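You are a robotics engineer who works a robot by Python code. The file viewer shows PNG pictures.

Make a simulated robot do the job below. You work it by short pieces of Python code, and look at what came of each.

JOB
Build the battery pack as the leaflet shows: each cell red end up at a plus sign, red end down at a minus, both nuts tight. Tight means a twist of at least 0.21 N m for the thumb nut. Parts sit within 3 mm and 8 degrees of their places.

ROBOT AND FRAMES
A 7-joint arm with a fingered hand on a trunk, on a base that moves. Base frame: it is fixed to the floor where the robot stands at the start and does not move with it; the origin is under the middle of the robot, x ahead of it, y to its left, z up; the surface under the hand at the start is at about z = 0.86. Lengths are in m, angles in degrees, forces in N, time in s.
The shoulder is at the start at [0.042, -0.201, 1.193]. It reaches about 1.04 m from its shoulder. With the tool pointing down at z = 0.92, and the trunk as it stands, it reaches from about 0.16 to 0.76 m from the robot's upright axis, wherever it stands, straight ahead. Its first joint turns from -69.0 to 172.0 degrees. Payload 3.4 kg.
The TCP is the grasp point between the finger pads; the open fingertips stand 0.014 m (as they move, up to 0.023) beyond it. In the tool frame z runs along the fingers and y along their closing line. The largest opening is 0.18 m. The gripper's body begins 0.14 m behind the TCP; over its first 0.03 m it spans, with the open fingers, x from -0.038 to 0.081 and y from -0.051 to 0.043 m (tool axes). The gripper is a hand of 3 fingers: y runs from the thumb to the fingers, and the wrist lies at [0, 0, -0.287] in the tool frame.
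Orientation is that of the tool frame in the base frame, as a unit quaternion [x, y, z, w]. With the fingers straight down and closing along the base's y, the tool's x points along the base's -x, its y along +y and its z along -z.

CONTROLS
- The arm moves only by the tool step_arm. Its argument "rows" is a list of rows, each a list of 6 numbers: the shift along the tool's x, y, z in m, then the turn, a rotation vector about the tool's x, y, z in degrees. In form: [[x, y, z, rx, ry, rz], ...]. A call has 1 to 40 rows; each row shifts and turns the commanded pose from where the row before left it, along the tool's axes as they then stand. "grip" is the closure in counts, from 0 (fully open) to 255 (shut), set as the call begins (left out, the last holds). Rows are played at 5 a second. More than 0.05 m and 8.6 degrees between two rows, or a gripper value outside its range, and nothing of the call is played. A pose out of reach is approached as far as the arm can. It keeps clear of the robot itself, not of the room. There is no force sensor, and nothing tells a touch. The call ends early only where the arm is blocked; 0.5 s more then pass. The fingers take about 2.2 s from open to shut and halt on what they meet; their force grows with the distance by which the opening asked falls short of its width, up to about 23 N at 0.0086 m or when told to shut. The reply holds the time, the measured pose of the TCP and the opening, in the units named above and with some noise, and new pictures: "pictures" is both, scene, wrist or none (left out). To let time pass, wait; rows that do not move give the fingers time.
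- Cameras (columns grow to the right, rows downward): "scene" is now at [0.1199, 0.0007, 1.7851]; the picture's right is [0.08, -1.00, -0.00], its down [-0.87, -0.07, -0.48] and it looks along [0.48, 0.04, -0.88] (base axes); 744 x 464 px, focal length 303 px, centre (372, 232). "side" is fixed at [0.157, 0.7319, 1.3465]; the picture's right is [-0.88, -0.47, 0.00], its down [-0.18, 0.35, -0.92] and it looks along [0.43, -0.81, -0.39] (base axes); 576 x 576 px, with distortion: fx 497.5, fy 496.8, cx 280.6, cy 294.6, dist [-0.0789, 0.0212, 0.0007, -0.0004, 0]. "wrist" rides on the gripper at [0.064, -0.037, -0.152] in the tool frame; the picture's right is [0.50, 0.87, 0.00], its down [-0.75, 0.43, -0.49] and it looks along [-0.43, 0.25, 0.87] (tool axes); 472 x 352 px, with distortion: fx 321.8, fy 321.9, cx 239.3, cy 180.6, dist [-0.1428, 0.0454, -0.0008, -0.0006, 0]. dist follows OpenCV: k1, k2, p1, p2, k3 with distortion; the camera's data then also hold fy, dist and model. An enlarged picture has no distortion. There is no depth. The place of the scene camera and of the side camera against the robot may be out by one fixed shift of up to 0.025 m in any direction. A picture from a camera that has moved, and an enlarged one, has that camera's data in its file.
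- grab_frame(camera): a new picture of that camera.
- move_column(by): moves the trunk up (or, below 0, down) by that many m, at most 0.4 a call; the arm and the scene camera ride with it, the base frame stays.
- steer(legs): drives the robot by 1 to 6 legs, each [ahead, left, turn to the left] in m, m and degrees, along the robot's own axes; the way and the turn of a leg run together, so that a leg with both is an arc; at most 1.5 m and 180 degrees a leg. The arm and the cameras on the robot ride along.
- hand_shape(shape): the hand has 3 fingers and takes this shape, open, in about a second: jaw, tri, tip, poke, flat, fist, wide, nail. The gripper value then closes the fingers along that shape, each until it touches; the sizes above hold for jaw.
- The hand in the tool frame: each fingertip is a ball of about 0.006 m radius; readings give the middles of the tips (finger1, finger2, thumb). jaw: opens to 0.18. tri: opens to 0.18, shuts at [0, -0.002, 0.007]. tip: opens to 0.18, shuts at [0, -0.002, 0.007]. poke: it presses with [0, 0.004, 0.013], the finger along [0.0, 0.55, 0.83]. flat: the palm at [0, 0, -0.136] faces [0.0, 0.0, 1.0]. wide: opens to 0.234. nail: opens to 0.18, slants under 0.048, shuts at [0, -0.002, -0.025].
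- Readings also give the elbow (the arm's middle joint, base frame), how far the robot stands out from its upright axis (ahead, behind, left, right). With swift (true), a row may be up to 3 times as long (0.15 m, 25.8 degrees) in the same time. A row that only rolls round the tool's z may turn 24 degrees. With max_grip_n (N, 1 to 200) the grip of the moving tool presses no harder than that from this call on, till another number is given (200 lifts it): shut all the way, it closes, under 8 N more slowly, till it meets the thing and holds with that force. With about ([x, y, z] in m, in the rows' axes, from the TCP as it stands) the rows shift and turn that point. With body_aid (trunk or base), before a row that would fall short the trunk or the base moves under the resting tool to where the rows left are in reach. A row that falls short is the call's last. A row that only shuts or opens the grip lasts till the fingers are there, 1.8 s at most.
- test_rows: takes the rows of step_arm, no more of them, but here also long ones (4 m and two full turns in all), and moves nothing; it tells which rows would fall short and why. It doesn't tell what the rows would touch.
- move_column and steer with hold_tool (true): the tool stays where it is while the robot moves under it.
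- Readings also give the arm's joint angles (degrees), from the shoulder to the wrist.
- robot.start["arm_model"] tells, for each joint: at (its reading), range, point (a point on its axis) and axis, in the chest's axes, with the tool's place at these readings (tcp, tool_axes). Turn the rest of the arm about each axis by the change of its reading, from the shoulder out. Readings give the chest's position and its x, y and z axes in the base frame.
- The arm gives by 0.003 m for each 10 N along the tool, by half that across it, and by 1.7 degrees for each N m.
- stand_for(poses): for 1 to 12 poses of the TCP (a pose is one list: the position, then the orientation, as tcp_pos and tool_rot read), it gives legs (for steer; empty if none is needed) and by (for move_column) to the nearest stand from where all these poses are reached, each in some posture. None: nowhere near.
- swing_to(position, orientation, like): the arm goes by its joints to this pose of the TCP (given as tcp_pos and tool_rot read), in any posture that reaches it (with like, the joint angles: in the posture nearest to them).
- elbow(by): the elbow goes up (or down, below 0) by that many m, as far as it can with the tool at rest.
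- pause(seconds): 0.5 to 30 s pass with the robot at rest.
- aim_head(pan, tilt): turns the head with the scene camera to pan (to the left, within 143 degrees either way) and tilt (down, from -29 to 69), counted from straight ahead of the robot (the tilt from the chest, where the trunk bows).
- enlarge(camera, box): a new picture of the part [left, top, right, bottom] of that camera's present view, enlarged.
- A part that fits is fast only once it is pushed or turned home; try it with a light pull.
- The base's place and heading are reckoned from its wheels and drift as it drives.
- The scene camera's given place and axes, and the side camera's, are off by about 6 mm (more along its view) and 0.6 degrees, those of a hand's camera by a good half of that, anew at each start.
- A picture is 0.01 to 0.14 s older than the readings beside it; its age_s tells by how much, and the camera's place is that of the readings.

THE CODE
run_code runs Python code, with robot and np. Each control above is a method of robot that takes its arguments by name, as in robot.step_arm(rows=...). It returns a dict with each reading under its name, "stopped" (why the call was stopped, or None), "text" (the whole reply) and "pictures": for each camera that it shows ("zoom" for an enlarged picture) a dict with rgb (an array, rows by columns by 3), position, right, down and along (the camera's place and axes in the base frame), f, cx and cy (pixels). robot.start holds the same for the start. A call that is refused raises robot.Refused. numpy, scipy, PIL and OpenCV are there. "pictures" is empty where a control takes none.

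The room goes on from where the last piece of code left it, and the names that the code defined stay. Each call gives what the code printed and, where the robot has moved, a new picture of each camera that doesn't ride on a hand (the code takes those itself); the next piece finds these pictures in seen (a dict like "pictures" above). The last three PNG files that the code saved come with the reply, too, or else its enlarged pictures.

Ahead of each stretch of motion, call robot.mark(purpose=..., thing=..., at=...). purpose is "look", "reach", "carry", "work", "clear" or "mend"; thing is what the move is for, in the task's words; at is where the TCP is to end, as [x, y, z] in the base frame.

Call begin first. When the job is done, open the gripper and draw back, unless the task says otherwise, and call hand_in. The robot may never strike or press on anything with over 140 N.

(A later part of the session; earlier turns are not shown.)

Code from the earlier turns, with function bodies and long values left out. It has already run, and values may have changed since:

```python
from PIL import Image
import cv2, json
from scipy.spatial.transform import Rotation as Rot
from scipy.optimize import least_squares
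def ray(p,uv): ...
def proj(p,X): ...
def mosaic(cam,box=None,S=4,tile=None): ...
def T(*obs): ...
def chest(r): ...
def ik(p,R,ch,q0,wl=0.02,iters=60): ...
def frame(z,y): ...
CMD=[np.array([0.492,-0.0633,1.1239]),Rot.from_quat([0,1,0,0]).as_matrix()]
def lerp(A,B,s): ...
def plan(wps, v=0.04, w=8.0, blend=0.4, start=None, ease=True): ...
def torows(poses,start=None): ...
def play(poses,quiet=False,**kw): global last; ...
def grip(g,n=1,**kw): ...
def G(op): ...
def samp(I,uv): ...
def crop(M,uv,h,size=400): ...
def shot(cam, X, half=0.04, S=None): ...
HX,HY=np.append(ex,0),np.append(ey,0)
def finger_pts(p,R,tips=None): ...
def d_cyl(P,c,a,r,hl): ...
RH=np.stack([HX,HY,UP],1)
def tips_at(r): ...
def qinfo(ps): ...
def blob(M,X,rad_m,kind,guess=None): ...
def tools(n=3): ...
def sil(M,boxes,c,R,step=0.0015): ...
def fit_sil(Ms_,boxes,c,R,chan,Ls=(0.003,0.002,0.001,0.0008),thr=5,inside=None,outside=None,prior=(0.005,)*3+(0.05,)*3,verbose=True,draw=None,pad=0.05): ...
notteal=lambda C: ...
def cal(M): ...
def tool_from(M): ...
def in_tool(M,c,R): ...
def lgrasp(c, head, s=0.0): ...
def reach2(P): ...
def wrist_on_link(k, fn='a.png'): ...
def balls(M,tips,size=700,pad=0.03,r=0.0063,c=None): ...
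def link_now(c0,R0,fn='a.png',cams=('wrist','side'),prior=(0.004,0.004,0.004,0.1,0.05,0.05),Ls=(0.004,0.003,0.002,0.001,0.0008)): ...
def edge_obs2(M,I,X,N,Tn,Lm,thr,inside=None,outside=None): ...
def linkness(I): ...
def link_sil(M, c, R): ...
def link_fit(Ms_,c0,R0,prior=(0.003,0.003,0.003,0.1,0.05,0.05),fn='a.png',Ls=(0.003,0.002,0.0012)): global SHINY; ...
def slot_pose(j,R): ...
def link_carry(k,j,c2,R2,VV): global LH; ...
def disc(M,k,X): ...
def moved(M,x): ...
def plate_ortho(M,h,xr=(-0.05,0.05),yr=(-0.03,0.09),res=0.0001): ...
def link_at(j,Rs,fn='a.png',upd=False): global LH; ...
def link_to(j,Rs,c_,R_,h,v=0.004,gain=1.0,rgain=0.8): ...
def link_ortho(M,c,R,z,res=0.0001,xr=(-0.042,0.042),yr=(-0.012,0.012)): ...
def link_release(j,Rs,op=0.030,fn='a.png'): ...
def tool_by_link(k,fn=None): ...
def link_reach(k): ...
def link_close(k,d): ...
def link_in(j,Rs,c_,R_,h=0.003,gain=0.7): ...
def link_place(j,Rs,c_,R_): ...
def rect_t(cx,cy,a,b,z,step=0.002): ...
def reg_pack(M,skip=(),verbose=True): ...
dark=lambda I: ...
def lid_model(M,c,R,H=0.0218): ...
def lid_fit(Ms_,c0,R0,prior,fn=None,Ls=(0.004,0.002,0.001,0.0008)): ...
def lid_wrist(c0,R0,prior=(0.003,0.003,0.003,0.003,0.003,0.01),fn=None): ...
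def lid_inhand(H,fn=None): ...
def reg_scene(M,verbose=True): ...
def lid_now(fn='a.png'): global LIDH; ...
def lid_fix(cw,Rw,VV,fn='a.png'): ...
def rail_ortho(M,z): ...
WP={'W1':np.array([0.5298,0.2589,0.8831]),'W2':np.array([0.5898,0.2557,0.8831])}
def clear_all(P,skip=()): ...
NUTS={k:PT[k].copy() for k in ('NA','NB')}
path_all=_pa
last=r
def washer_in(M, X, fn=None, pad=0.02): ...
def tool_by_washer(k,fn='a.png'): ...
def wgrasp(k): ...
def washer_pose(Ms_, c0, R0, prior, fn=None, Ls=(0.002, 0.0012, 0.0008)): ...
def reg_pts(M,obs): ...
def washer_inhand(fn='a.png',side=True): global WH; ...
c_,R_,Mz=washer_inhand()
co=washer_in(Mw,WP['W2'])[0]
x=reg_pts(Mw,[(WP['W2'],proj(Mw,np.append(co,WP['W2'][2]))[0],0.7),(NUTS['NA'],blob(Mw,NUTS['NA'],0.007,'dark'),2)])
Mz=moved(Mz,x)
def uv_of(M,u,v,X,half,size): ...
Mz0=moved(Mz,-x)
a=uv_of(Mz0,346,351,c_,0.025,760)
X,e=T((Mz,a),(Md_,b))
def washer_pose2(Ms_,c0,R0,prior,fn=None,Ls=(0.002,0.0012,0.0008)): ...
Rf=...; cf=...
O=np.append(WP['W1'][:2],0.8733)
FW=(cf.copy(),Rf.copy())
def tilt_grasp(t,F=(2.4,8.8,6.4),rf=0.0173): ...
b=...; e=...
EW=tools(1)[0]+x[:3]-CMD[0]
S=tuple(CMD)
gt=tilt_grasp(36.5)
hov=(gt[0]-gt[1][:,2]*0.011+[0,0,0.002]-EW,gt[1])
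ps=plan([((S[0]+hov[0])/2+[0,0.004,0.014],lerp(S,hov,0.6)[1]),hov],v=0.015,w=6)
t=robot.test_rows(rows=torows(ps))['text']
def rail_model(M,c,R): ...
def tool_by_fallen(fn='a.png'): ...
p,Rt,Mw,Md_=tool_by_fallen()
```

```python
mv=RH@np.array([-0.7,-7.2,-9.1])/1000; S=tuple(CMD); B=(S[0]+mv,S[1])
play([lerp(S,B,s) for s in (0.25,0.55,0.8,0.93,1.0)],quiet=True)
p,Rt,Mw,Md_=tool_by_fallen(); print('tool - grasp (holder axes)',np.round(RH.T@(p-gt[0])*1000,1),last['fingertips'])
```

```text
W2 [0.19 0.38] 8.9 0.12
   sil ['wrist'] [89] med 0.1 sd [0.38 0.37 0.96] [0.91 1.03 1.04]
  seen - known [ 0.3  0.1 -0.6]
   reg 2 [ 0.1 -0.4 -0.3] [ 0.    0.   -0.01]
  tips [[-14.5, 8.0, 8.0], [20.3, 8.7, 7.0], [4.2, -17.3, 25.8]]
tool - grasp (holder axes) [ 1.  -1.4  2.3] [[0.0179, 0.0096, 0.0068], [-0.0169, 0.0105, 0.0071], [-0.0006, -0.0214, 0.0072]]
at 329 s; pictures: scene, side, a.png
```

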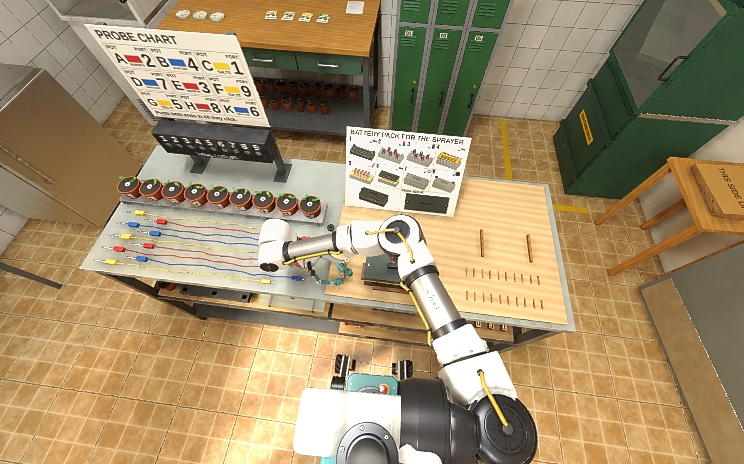

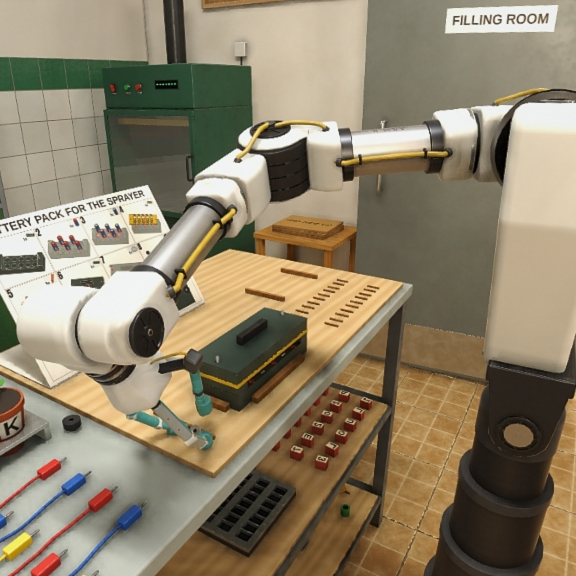

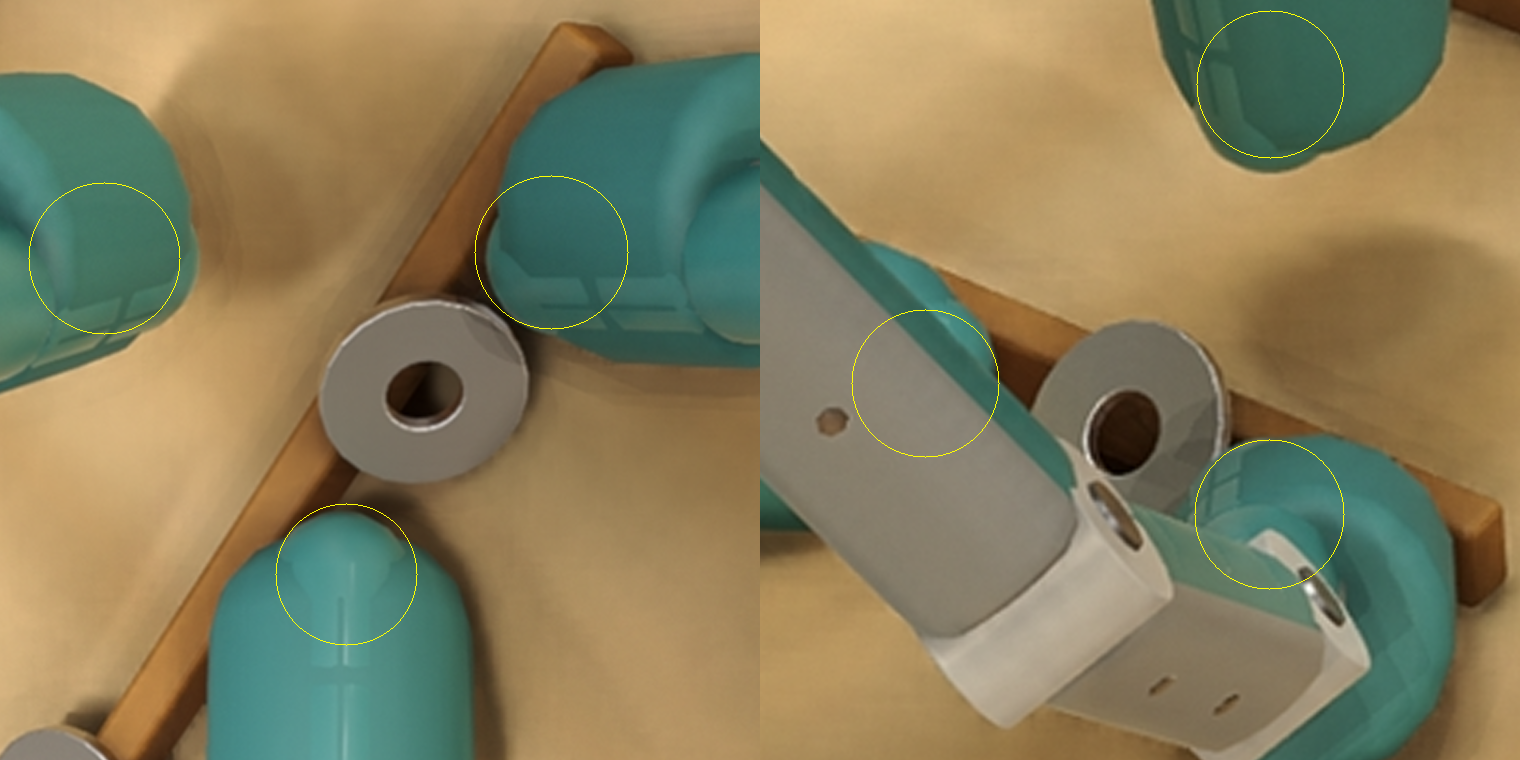

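```python
mv=RH@np.array([-0.3,1.5,-1.3])/1000; B=(CMD[0]+mv,CMD[1]); play([B,B],quiet=True)
p,Rt,Mw,Md_=tool_by_fallen(None); d=RH.T@(p-gt[0])*1000; print('tool - grasp (holder axes)',np.round(d,1))
def grab_view(X,fn='a.png',guess=None,pr=(0.002,0.002,0.002,0.2,0.2,0.2)):
    Mw=cal(mosaic('wrist',None,3)); obs=[]
    for n_,Y in WP.items():
        try:
            co,ro,eo,ci,ri,ei=washer_in(Mw,Y)
            if abs(ro-0.009)<0.0005 and eo<0.2: obs.append((Y,proj(Mw,np.append(co,Y[2]))[0],0.7))
        except Exception: pass
    x=reg_pts(Mw,obs) if obs else np.zeros(6)
    Mz=moved(cal(mosaic('wrist',[195,115,285,190],6)),x); Md_=cal(shot('side',X,0.04))
    Image.fromarray(np.hstack([crop(M,proj(M,X)[0],0.028*M['f']/np.linalg.norm(X-M['position']),760)[0] for M in (Mz,Md_)])).save(fn)
    return Mz,Md_
if abs(d[0])<1.6 and -0.8<d[1]<1.6 and d[2]<1.9:
    grip(255,3,max_grip_n=3); print(last['fingertips'])
    Mz,Md_=grab_view(FW[0])
    c_,R_=washer_pose2([Mz,Md_],*FW,(0.002,0.002,0.002,0.2,0.2,0.2),fn='b.png',Ls=(0.003,0.002,0.0012,0.0008)); n=RH.T@R_[:,2]
    print(np.round(RH.T@(c_-O)*1000,2),np.round(n,3),np.degrees(np.arccos(n[2])).round(1))
    p,Rt=tool_from(Mz); tips=np.array([p+Rt@np.array(t) for t in last['fingertips']]); print(np.round((tips-c_)@R_*1000,1))
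```

```text
W2 [0.47 0.29] 8.85 0.11
   sil ['wrist'] [89] med 0.12 sd [0.38 0.38 0.96] [0.91 1.04 1.04]
  seen - known [ 1.1 -0.2 -1.2]
   reg 2 [-0.7 -0.2  0.2] [-0.    0.    0.01]
  tips [[-14.6, 9.4, 7.0], [20.2, 10.1, 6.0], [4.1, -15.8, 24.8]]
tool - grasp (holder axes) [1.  0.1 1.3]
t 331.5 rows 3 tcp [0.5296 0.2654 0.893 ] err mm [-3.   1.   3.6] deg [0.62 0.39 0.17] open 0.0066 q [87.0, -19.6, -109.5, 77.7, 96.6, -106.8, 10.5]
[[0.0117, 0.0068, 0.0069], [-0.0097, 0.0059, 0.0072], [0.0004, -0.0036, 0.0065]]
   reg 1 [-0.1 -1.   0.1] [-0.01 -0.   -0.  ]
   sil ['wrist', 'side'] [16, 12] med 0.21 sd [0.36 0.41 0.55] [4.99 8.42 9.79]
[ 0.92  7.46 10.06] [0.049 0.588 0.807] 36.2
[[-10.    1.    0. ]
 [ 11.3   2.2   0.8]
 [  2.2  -8.2   0.9]]
at 332 s; pictures: scene, side, a.png, b.png
```

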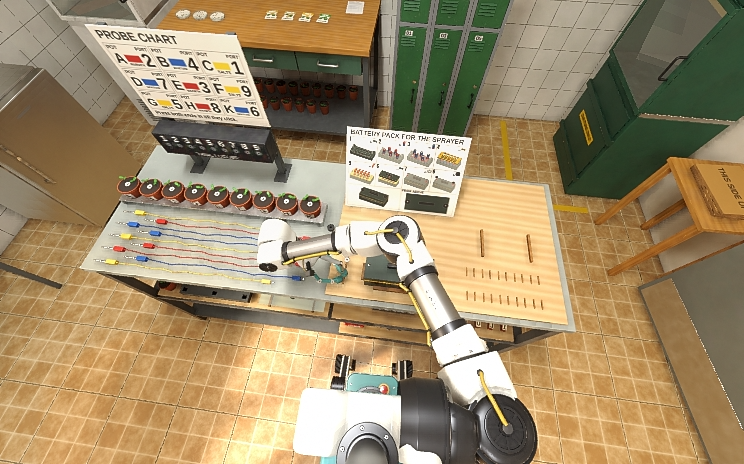

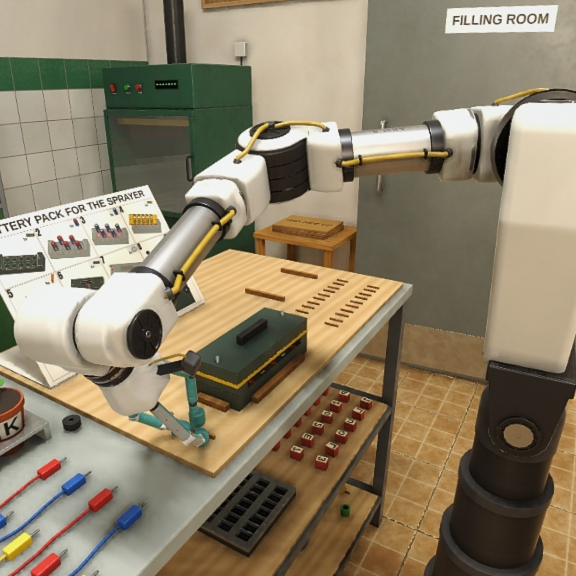

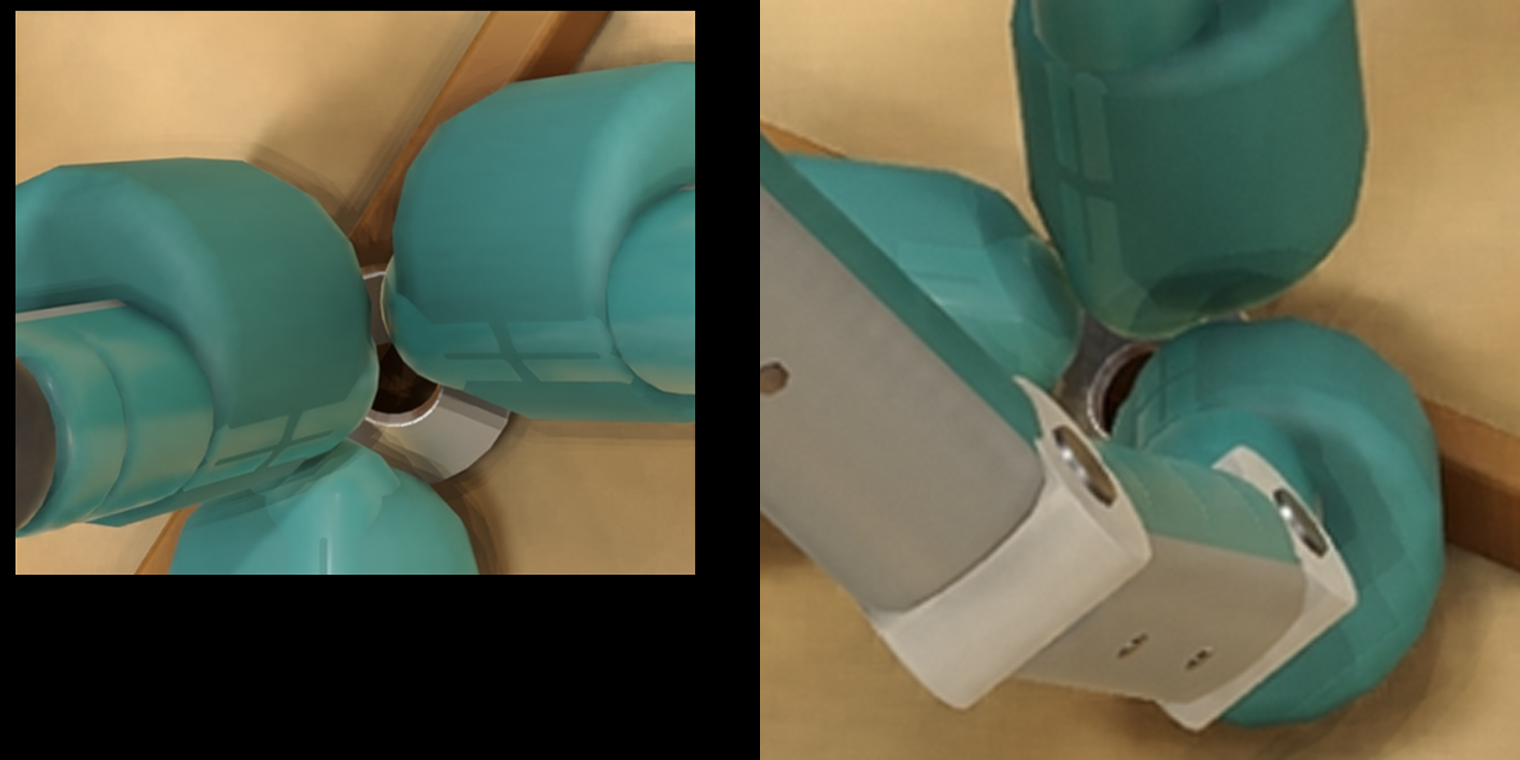

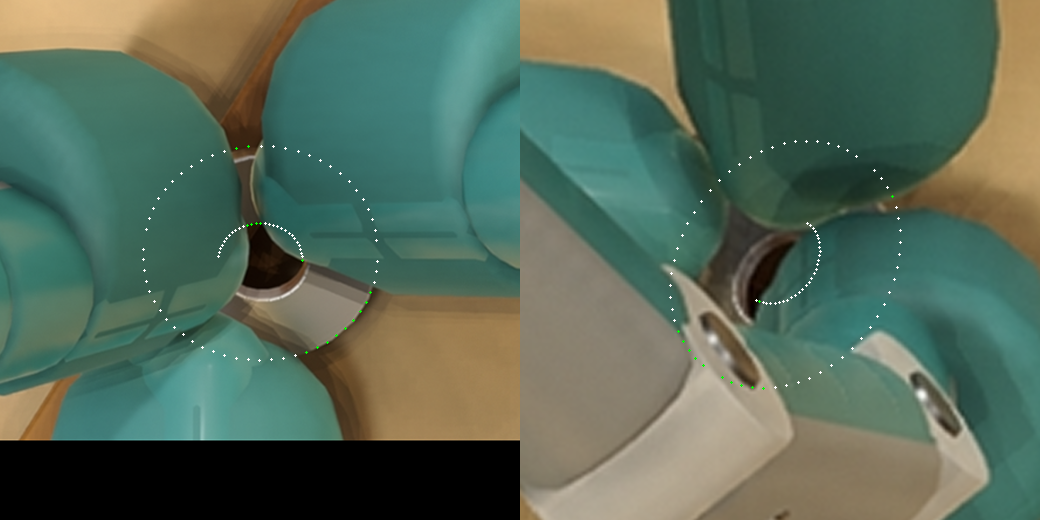

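```python
grip(G(0.029),2); print(last['fingertips'])
Mz,Md_=grab_view(FW[0])
c_,R_=washer_pose2([Mz,Md_],*FW,(0.002,0.002,0.002,0.2,0.2,0.2),fn='b.png',Ls=(0.003,0.002,0.0012,0.0008)); n=RH.T@R_[:,2]
print(np.round(RH.T@(c_-O)*1000,2),np.round(n,3),np.degrees(np.arccos(n[2])).round(1))
p,Rt=tool_from(Mz); tips=np.array([p+Rt@np.array(t) for t in last['fingertips']]); print(np.round((tips-c_)@R_*1000,1)); print(np.round((tips-O)@RH*1000,1))
```

```text
t 332.7 rows 2 tcp [0.5303 0.2658 0.8919] err mm [-2.3  1.4  2.5] deg [0.51 0.29 0.2 ] open 0.0286 q [87.0, -19.5, -109.5, 77.8, 96.7, -106.9, 10.5]
[[0.0164, 0.0099, 0.0073], [-0.0174, 0.0102, 0.0073], [0.0001, -0.0211, 0.0067]]
   reg 1 [-0.2  0.5 -0.1] [0. 0. 0.]
   sil ['wrist', 'side'] [81, 70] med 0.2 sd [0.1  0.11 0.17] [1.3  1.26 2.41]
[2.24 6.52 6.84] [-0.032  0.635  0.772] 39.4
[[-15.5   1.4   2.3]
 [ 18.1   4.6   1.1]
 [  3.3 -28.    0.5]]
[[-13.2   9.7   6.5]
 [ 20.6  10.    6.2]
 [  3.2 -14.9  25.2]]
at 333 s; pictures: scene, side, a.png, b.png
```

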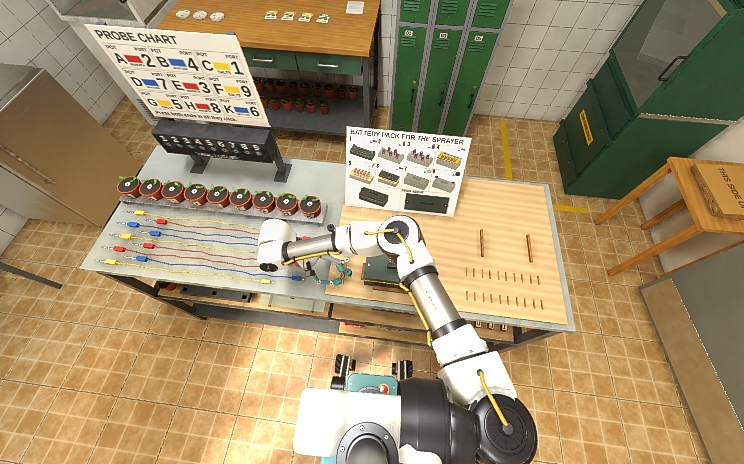

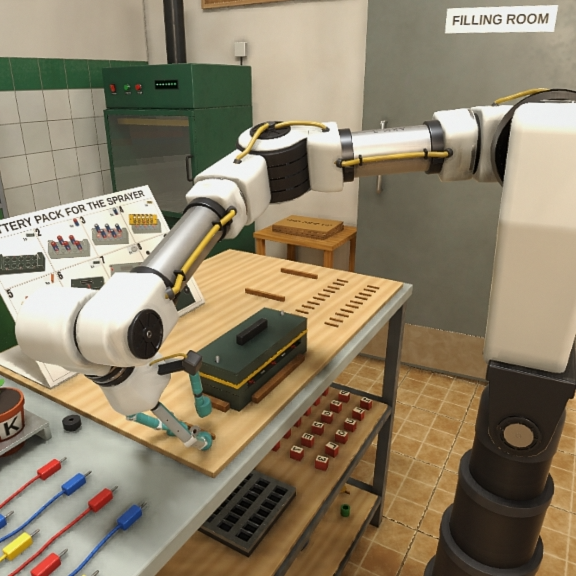

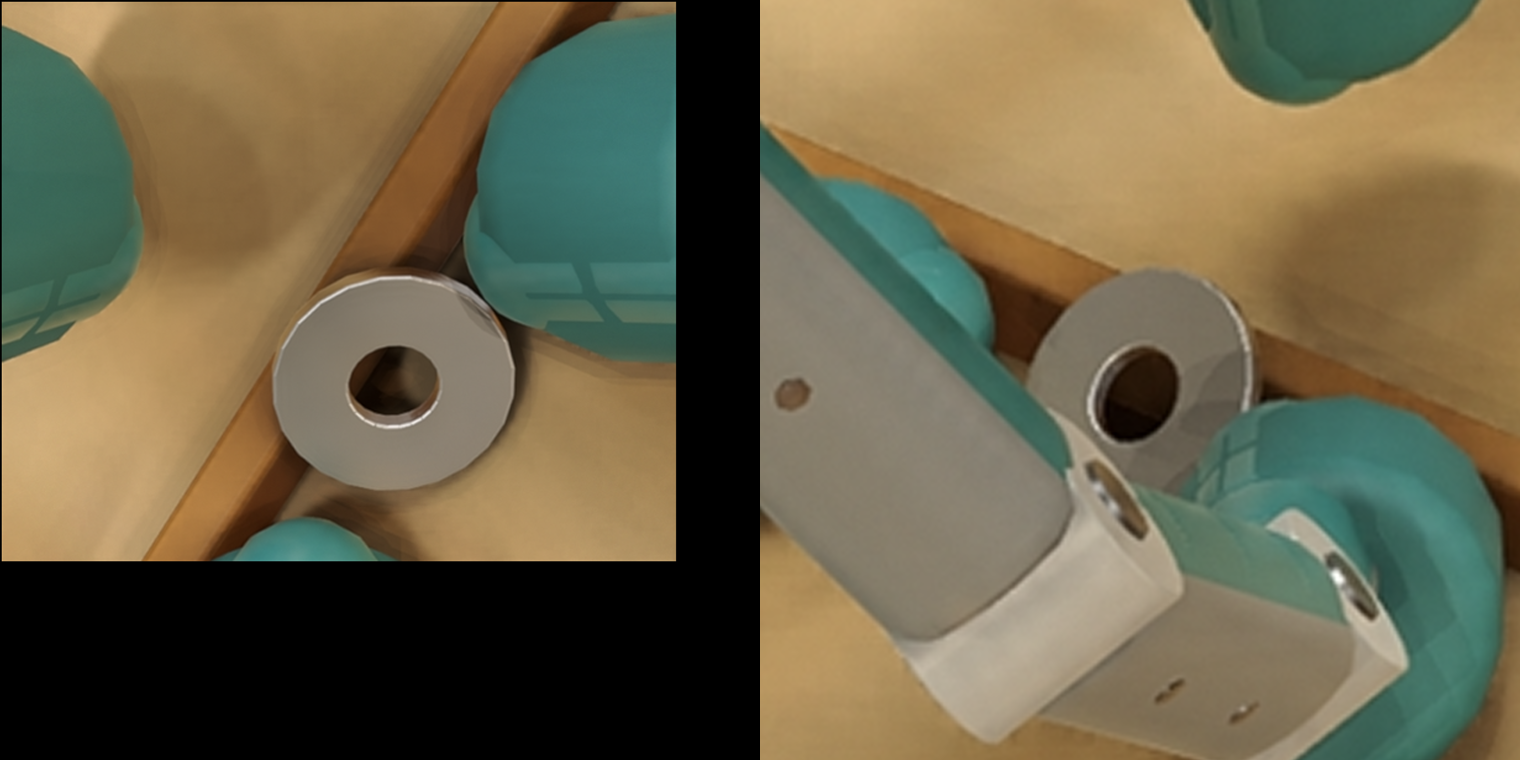

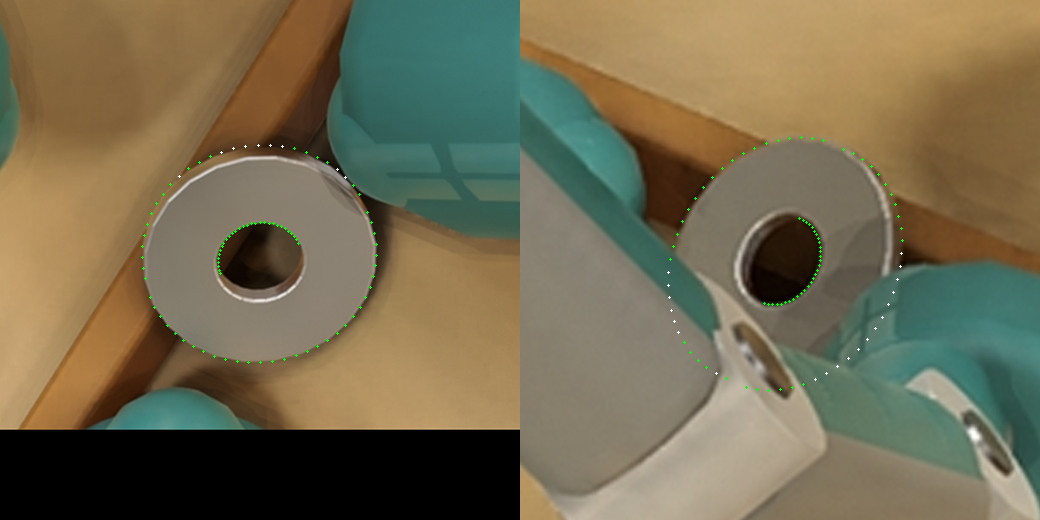

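```python
FW=(c_.copy(),R_.copy())
mv=RH@np.array([-1.3,-1.7,0.3])/1000; B=(CMD[0]+mv,CMD[1]); play([lerp(tuple(CMD),B,0.6),B],quiet=True)
def real_balls(M,p,Rt):
    # read each ball's outline in the wrist picture; depth from the nominal tips
    out=[]; I=cv2.GaussianBlur(M['rgb'].astype(np.float32),(0,0),0.8); tl=(I[...,1]+I[...,2])/2-I[...,0]
    for t,az in zip(last['fingertips'],(30,150,270)):
        X=p+Rt@np.array([t[0],t[1],0.0066]); q=proj(M,X)[0]; rr=0.0063*M['f']/np.linalg.norm(X-M['position']); c0=proj(M,p+Rt@[0,0,0.0066])[0]
        a0=np.arctan2(*(c0-q)[::-1]); th=a0+np.radians(np.linspace(-38,38,25)); s=np.linspace(0.6,1.45,70)*rr
        U=q+np.stack([np.outer(np.cos(th),s),np.outer(np.sin(th),s)],-1); pr=samp(tl,U); k=(-np.gradient(pr,axis=1)).argmax(1); E=U[np.arange(25),k]
        f=least_squares(lambda c:np.linalg.norm(E-c,axis=1)-rr,q,loss='cauchy',f_scale=0.7).x
        d=ray(M,f); n=Rt[:,2]; Y=M['position']+d*((X-M['position'])@n)/(d@n); out.append(Y)
    return np.array(out)
def look_fallen(fn='a.png'):
    Mz,Md_=grab_view(FW[0],fn); Mz2=moved(cal(mosaic('wrist',[185,105,295,205],6)),np.append(Mz['position']-cal(robot.enlarge(camera='wrist',box=[200,120,280,180])['pictures']['zoom']|{'cam':'wrist'})['position'],[0,0,0]))
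    c_,R_=washer_pose2([Mz,Md_],*FW,(0.002,0.002,0.002,0.15,0.15,0.15),fn='b.png',Ls=(0.002,0.0012,0.0008)); n=RH.T@R_[:,2]
    print('washer',np.round(RH.T@(c_-O)*1000,2),np.round(n,3),np.degrees(np.arccos(n[2])).round(1))
    p,Rt=tool_from(Mz2); B_=real_balls(Mz2,p,Rt); nn=R_[:,2]; up=np.cross(nn,HX); up*=np.sign(up[2]); up/=np.linalg.norm(up); al=np.cross(up,nn)
    print('balls, board frame',np.round((B_-O)@RH*1000,1).tolist()); print('balls, washer frame (along, up-slope, off mid-plane)',np.round((B_-(c_-nn*0.0008))@np.stack([al,up,nn],1)*1000,1).tolist())
    return c_,R_,Mz2,B_
c_,R_,Mz,B_=look_fallen()
```

```text
reg 1 [ 1.1 -1.2  0.3] [-0.01 -0.01 -0.  ]
   sil ['wrist', 'side'] [82, 68] med 0.23 sd [0.11 0.11 0.18] [1.25 2.81 1.93]
washer [2.69 6.28 6.43] [-0.014  0.63   0.777] 39.0
balls, board frame [[-15.5, 9.9, 6.1], [21.7, 10.1, 5.8], [3.0, -15.5, 24.4]]
balls, washer frame (along, up-slope, off mid-plane) [[18.2, -3.0, 3.0], [-19.0, -3.4, 2.5], [-0.3, 28.2, 1.1]]
at 334 s; pictures: scene, side, a.png, b.png
```

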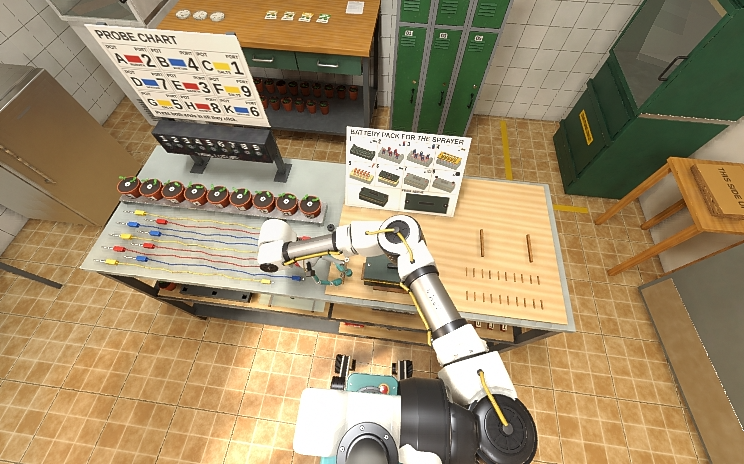

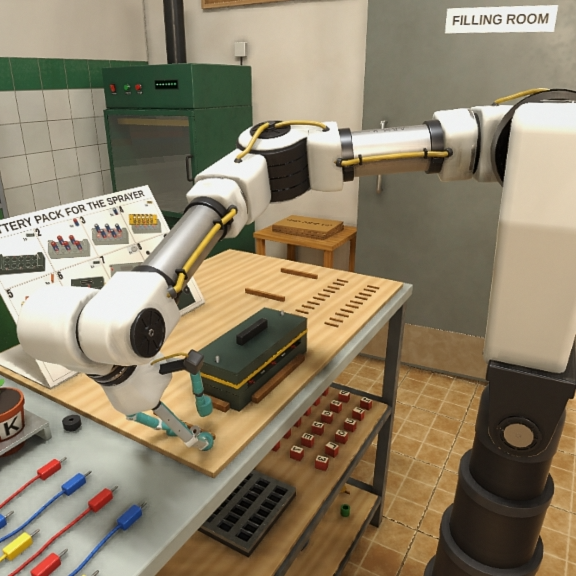

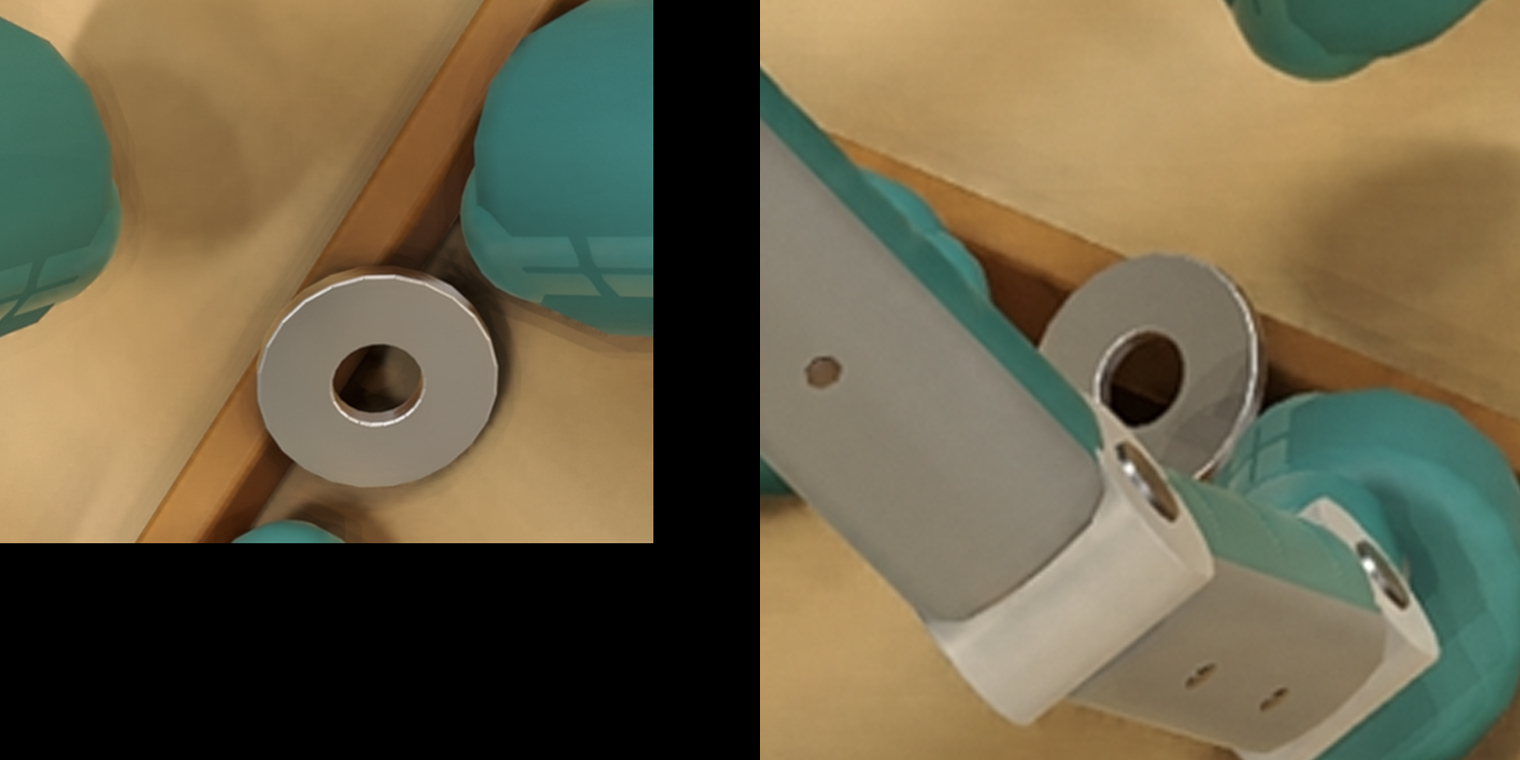

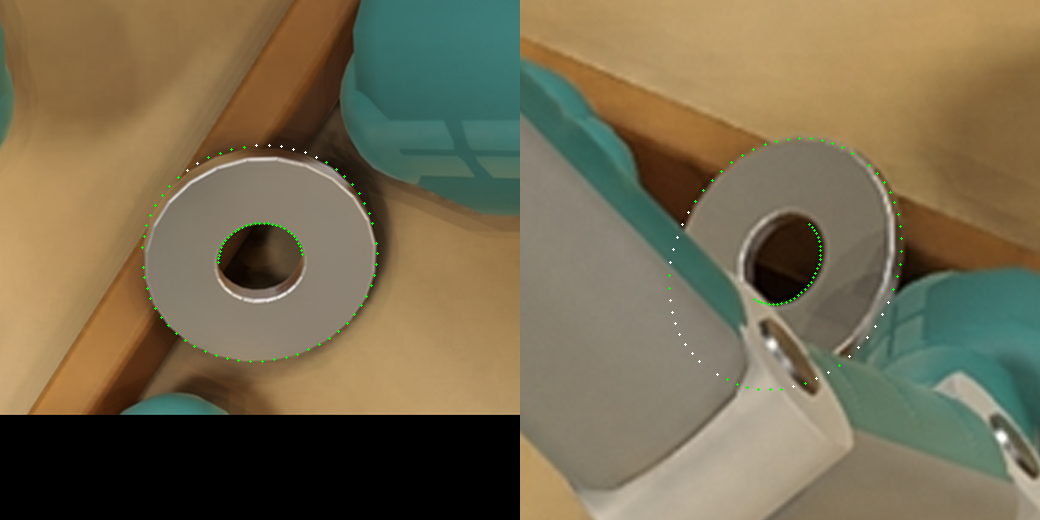

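```python
mv=RH@np.array([-0.2,-0.4,-0.7])/1000; B=(CMD[0]+mv,CMD[1]); play([B,B],grip=G(0.0245),max_grip_n=2); print(last['fingertips'])
c_,R_,Mz,B_=look_fallen()
```

```text
t 335.3 rows 2 tcp [0.5294 0.2634 0.8921] err mm [-1.6  1.   3.1] deg [0.61 0.21 0.35] open 0.0244 q [87.0, -19.1, -109.5, 78.4, 96.6, -106.7, 10.7]
[[0.016, 0.0095, 0.0063], [-0.0158, 0.01, 0.0071], [0.0005, -0.0186, 0.006]]
   reg 1 [-0.6  0.3 -0.1] [ 0.  0. -0.]
   sil ['wrist', 'side'] [75, 66] med 0.19 sd [0.11 0.11 0.17] [1.22 2.53 1.71]
washer [2.16 6.62 6.87] [-0.028  0.628  0.778] 38.9
balls, board frame [[-13.8, 8.9, 6.6], [17.8, 8.7, 6.6], [2.9, -14.0, 23.1]]
balls, washer frame (along, up-slope, off mid-plane) [[15.9, -2.0, 2.4], [-15.7, -1.8, 1.5], [-0.7, 26.2, 0.5]]
at 335 s; pictures: scene, side, a.png, b.png
```

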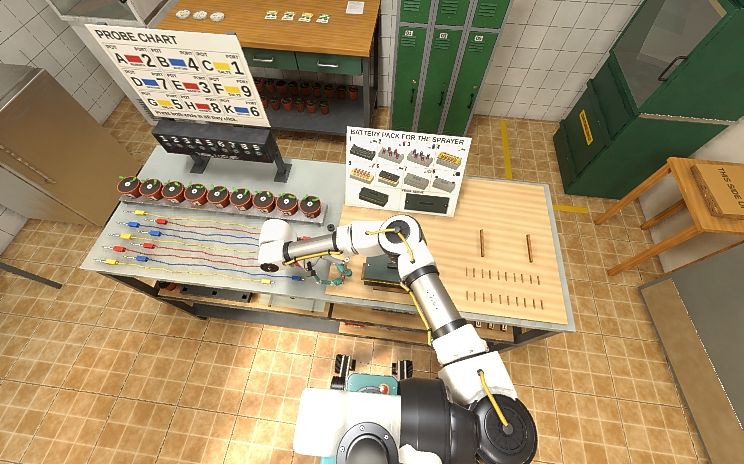

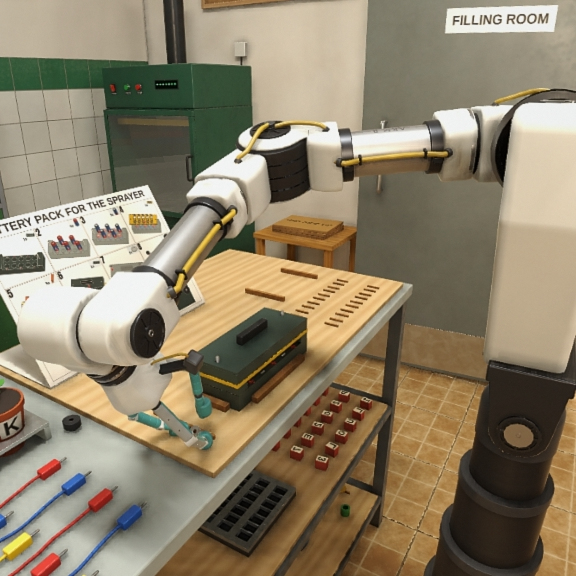

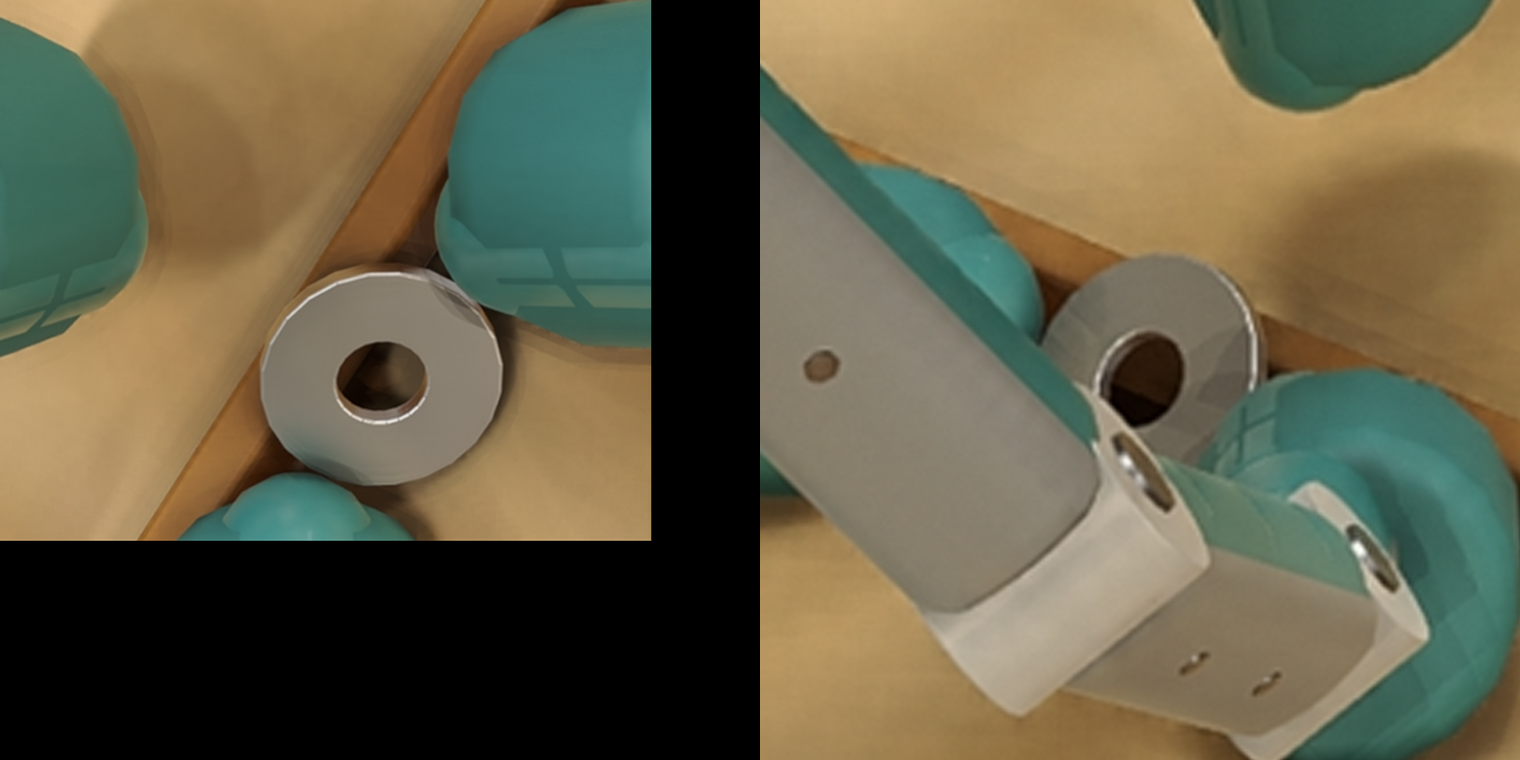

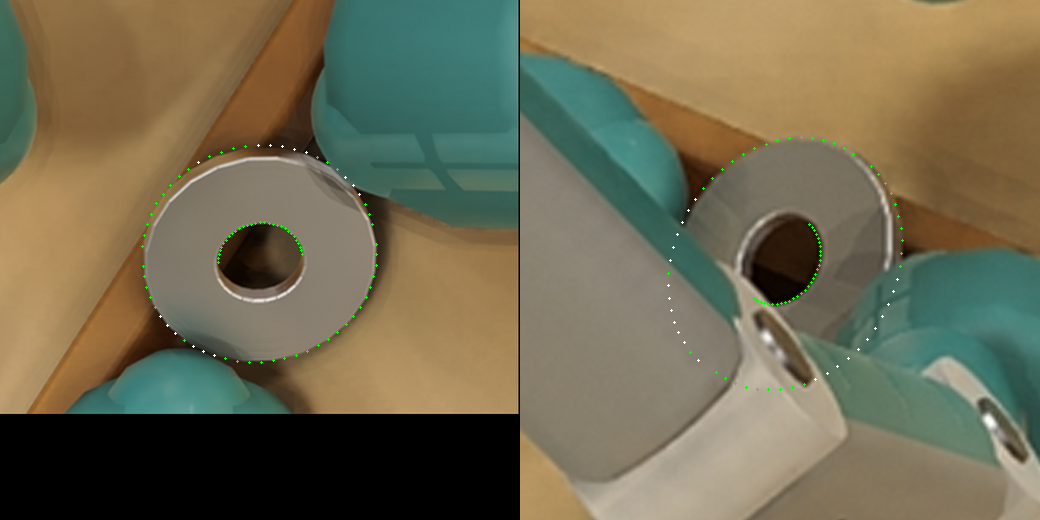

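```python
grip(G(0.0155),2,max_grip_n=2); print(last['fingertips'])
c_,R_,Mz,B_=look_fallen()
```

```text
t 336.3 rows 2 tcp [0.5291 0.2631 0.8906] err mm [-1.9  0.7  1.6] deg [0.36 0.33 0.31] open 0.0187 q [86.9, -19.4, -109.5, 78.0, 96.7, -107.0, 10.5]
[[0.0168, 0.009, 0.0074], [-0.0136, 0.0092, 0.0063], [-0.0005, -0.0137, 0.0056]]
   reg 1 [-0.1 -1.1  0.1] [-0.01 -0.   -0.  ]
   sil ['wrist', 'side'] [69, 59] med 0.14 sd [0.11 0.11 0.17] [1.27 2.85 2.03]
washer [0.19 6.7  7.01] [-0.018  0.626  0.78 ] 38.8
balls, board frame [[-13.6, 9.0, 7.1], [14.9, 8.9, 7.1], [2.6, -8.2, 19.7]]
balls, washer frame (along, up-slope, off mid-plane) [[13.8, -1.7, 2.6], [-14.8, -1.6, 2.0], [-2.4, 19.6, 1.3]]
at 336 s; pictures: scene, side, a.png, b.png
```

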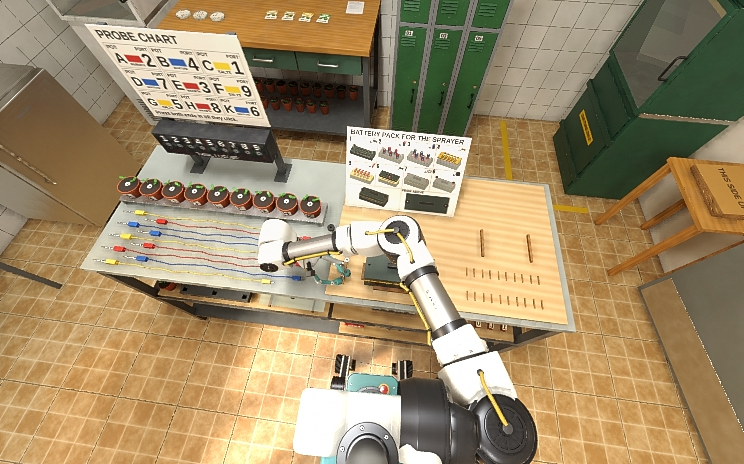

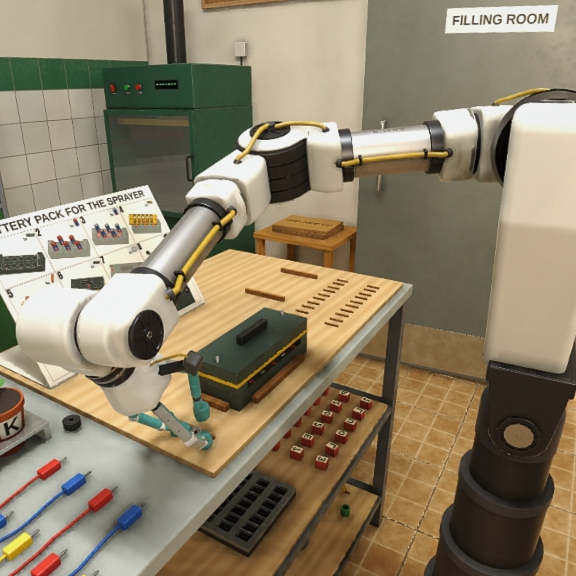

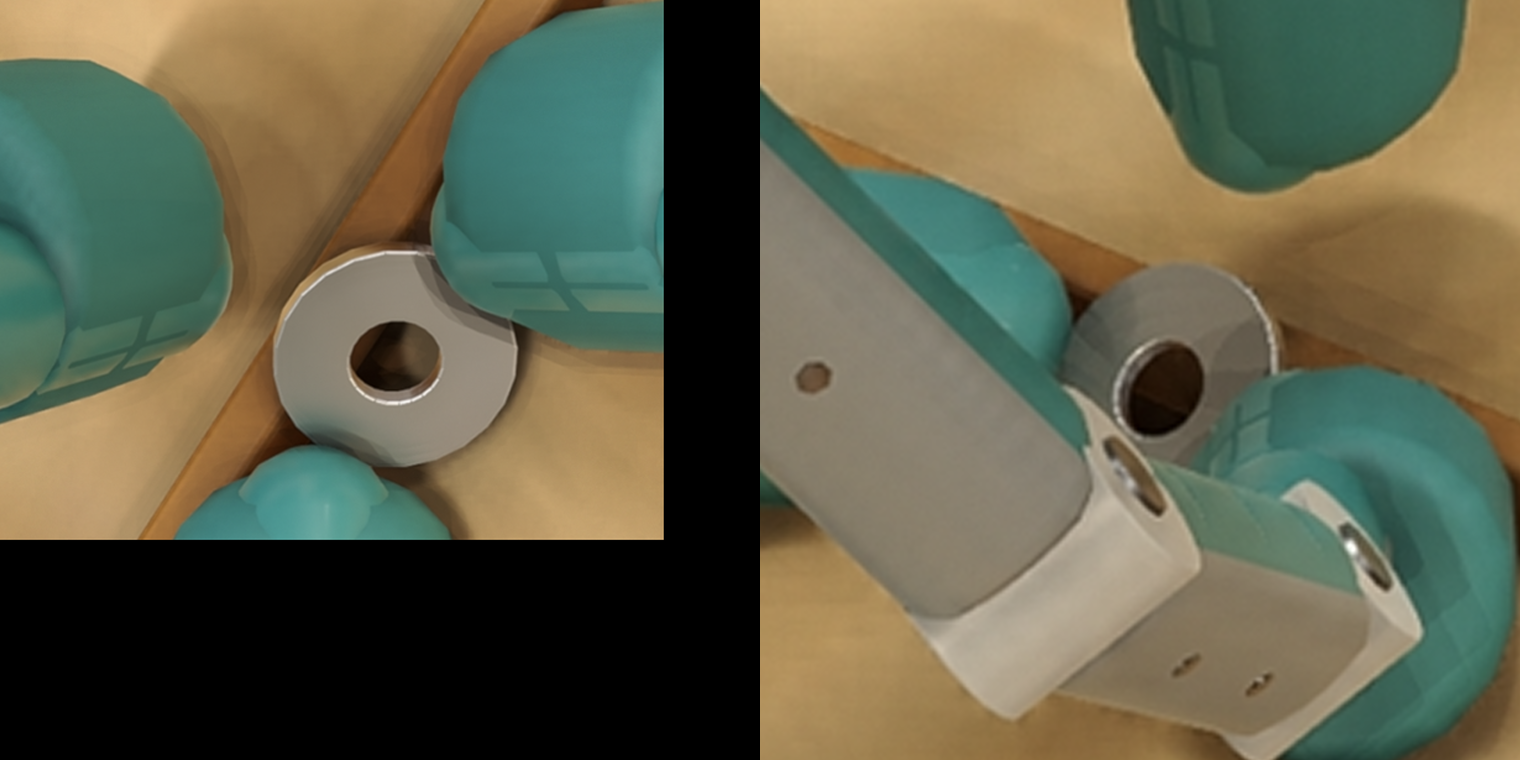

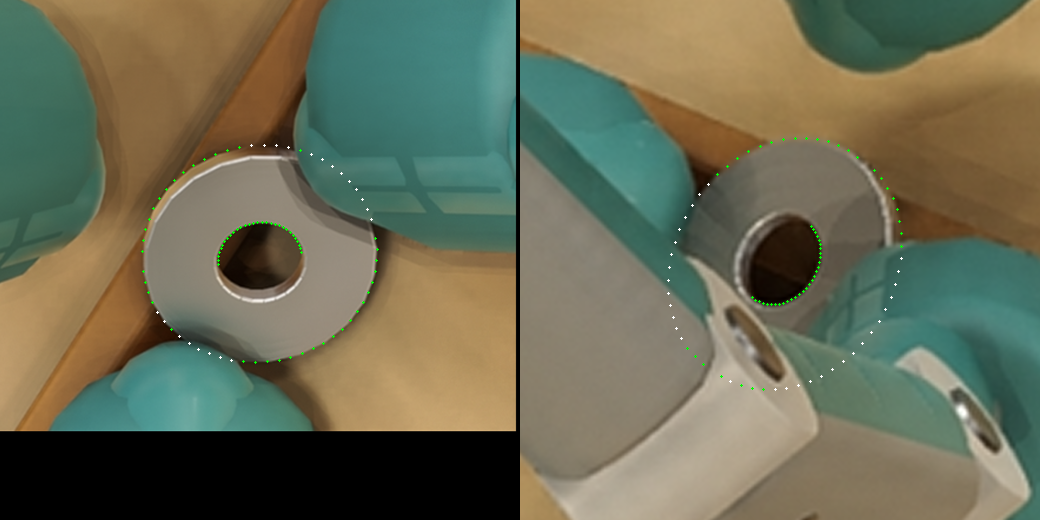

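```python
WH=in_tool(Mz,c_,R_); WH0=WH; FW=(c_.copy(),R_.copy())
mv=RH@np.array([0,2.0,5.0])/1000; S=tuple(CMD); B=(S[0]+mv,S[1]); play([lerp(S,B,s) for s in (0.3,0.65,1.0)]); print(last['fingertips'])
FW=(FW[0]+mv*0.7,FW[1])
c_,R_,Mz,B_=look_fallen()
```

```text
t 337.5 rows 3 tcp [0.5297 0.2638 0.8942] err mm [-1.4 -0.6  0.2] deg [0.15 0.3  0.2 ] open 0.0148 q [87.2, -19.6, -109.3, 77.9, 96.9, -107.5, 10.6]
[[0.0112, 0.0076, 0.0071], [-0.0126, 0.007, 0.0069], [0.0006, -0.0131, 0.007]]
   reg 1 [ 0.2 -0.8  0.1] [-0. -0. -0.]
   sil ['wrist', 'side'] [49, 25] med 0.16 sd [0.16 0.13 0.24] [1.45 2.96 1.95]
washer [2.53 5.63 6.68] [0.008 0.66  0.751] 41.3
balls, board frame [[-7.8, 7.0, 10.2], [15.7, 6.6, 10.4], [4.1, -9.4, 22.3]]
balls, washer frame (along, up-slope, off mid-plane) [[10.3, 1.3, 4.3], [-13.1, 1.8, 4.4], [-1.6, 21.6, 2.6]]
at 337 s; pictures: scene, side, a.png, b.png
```

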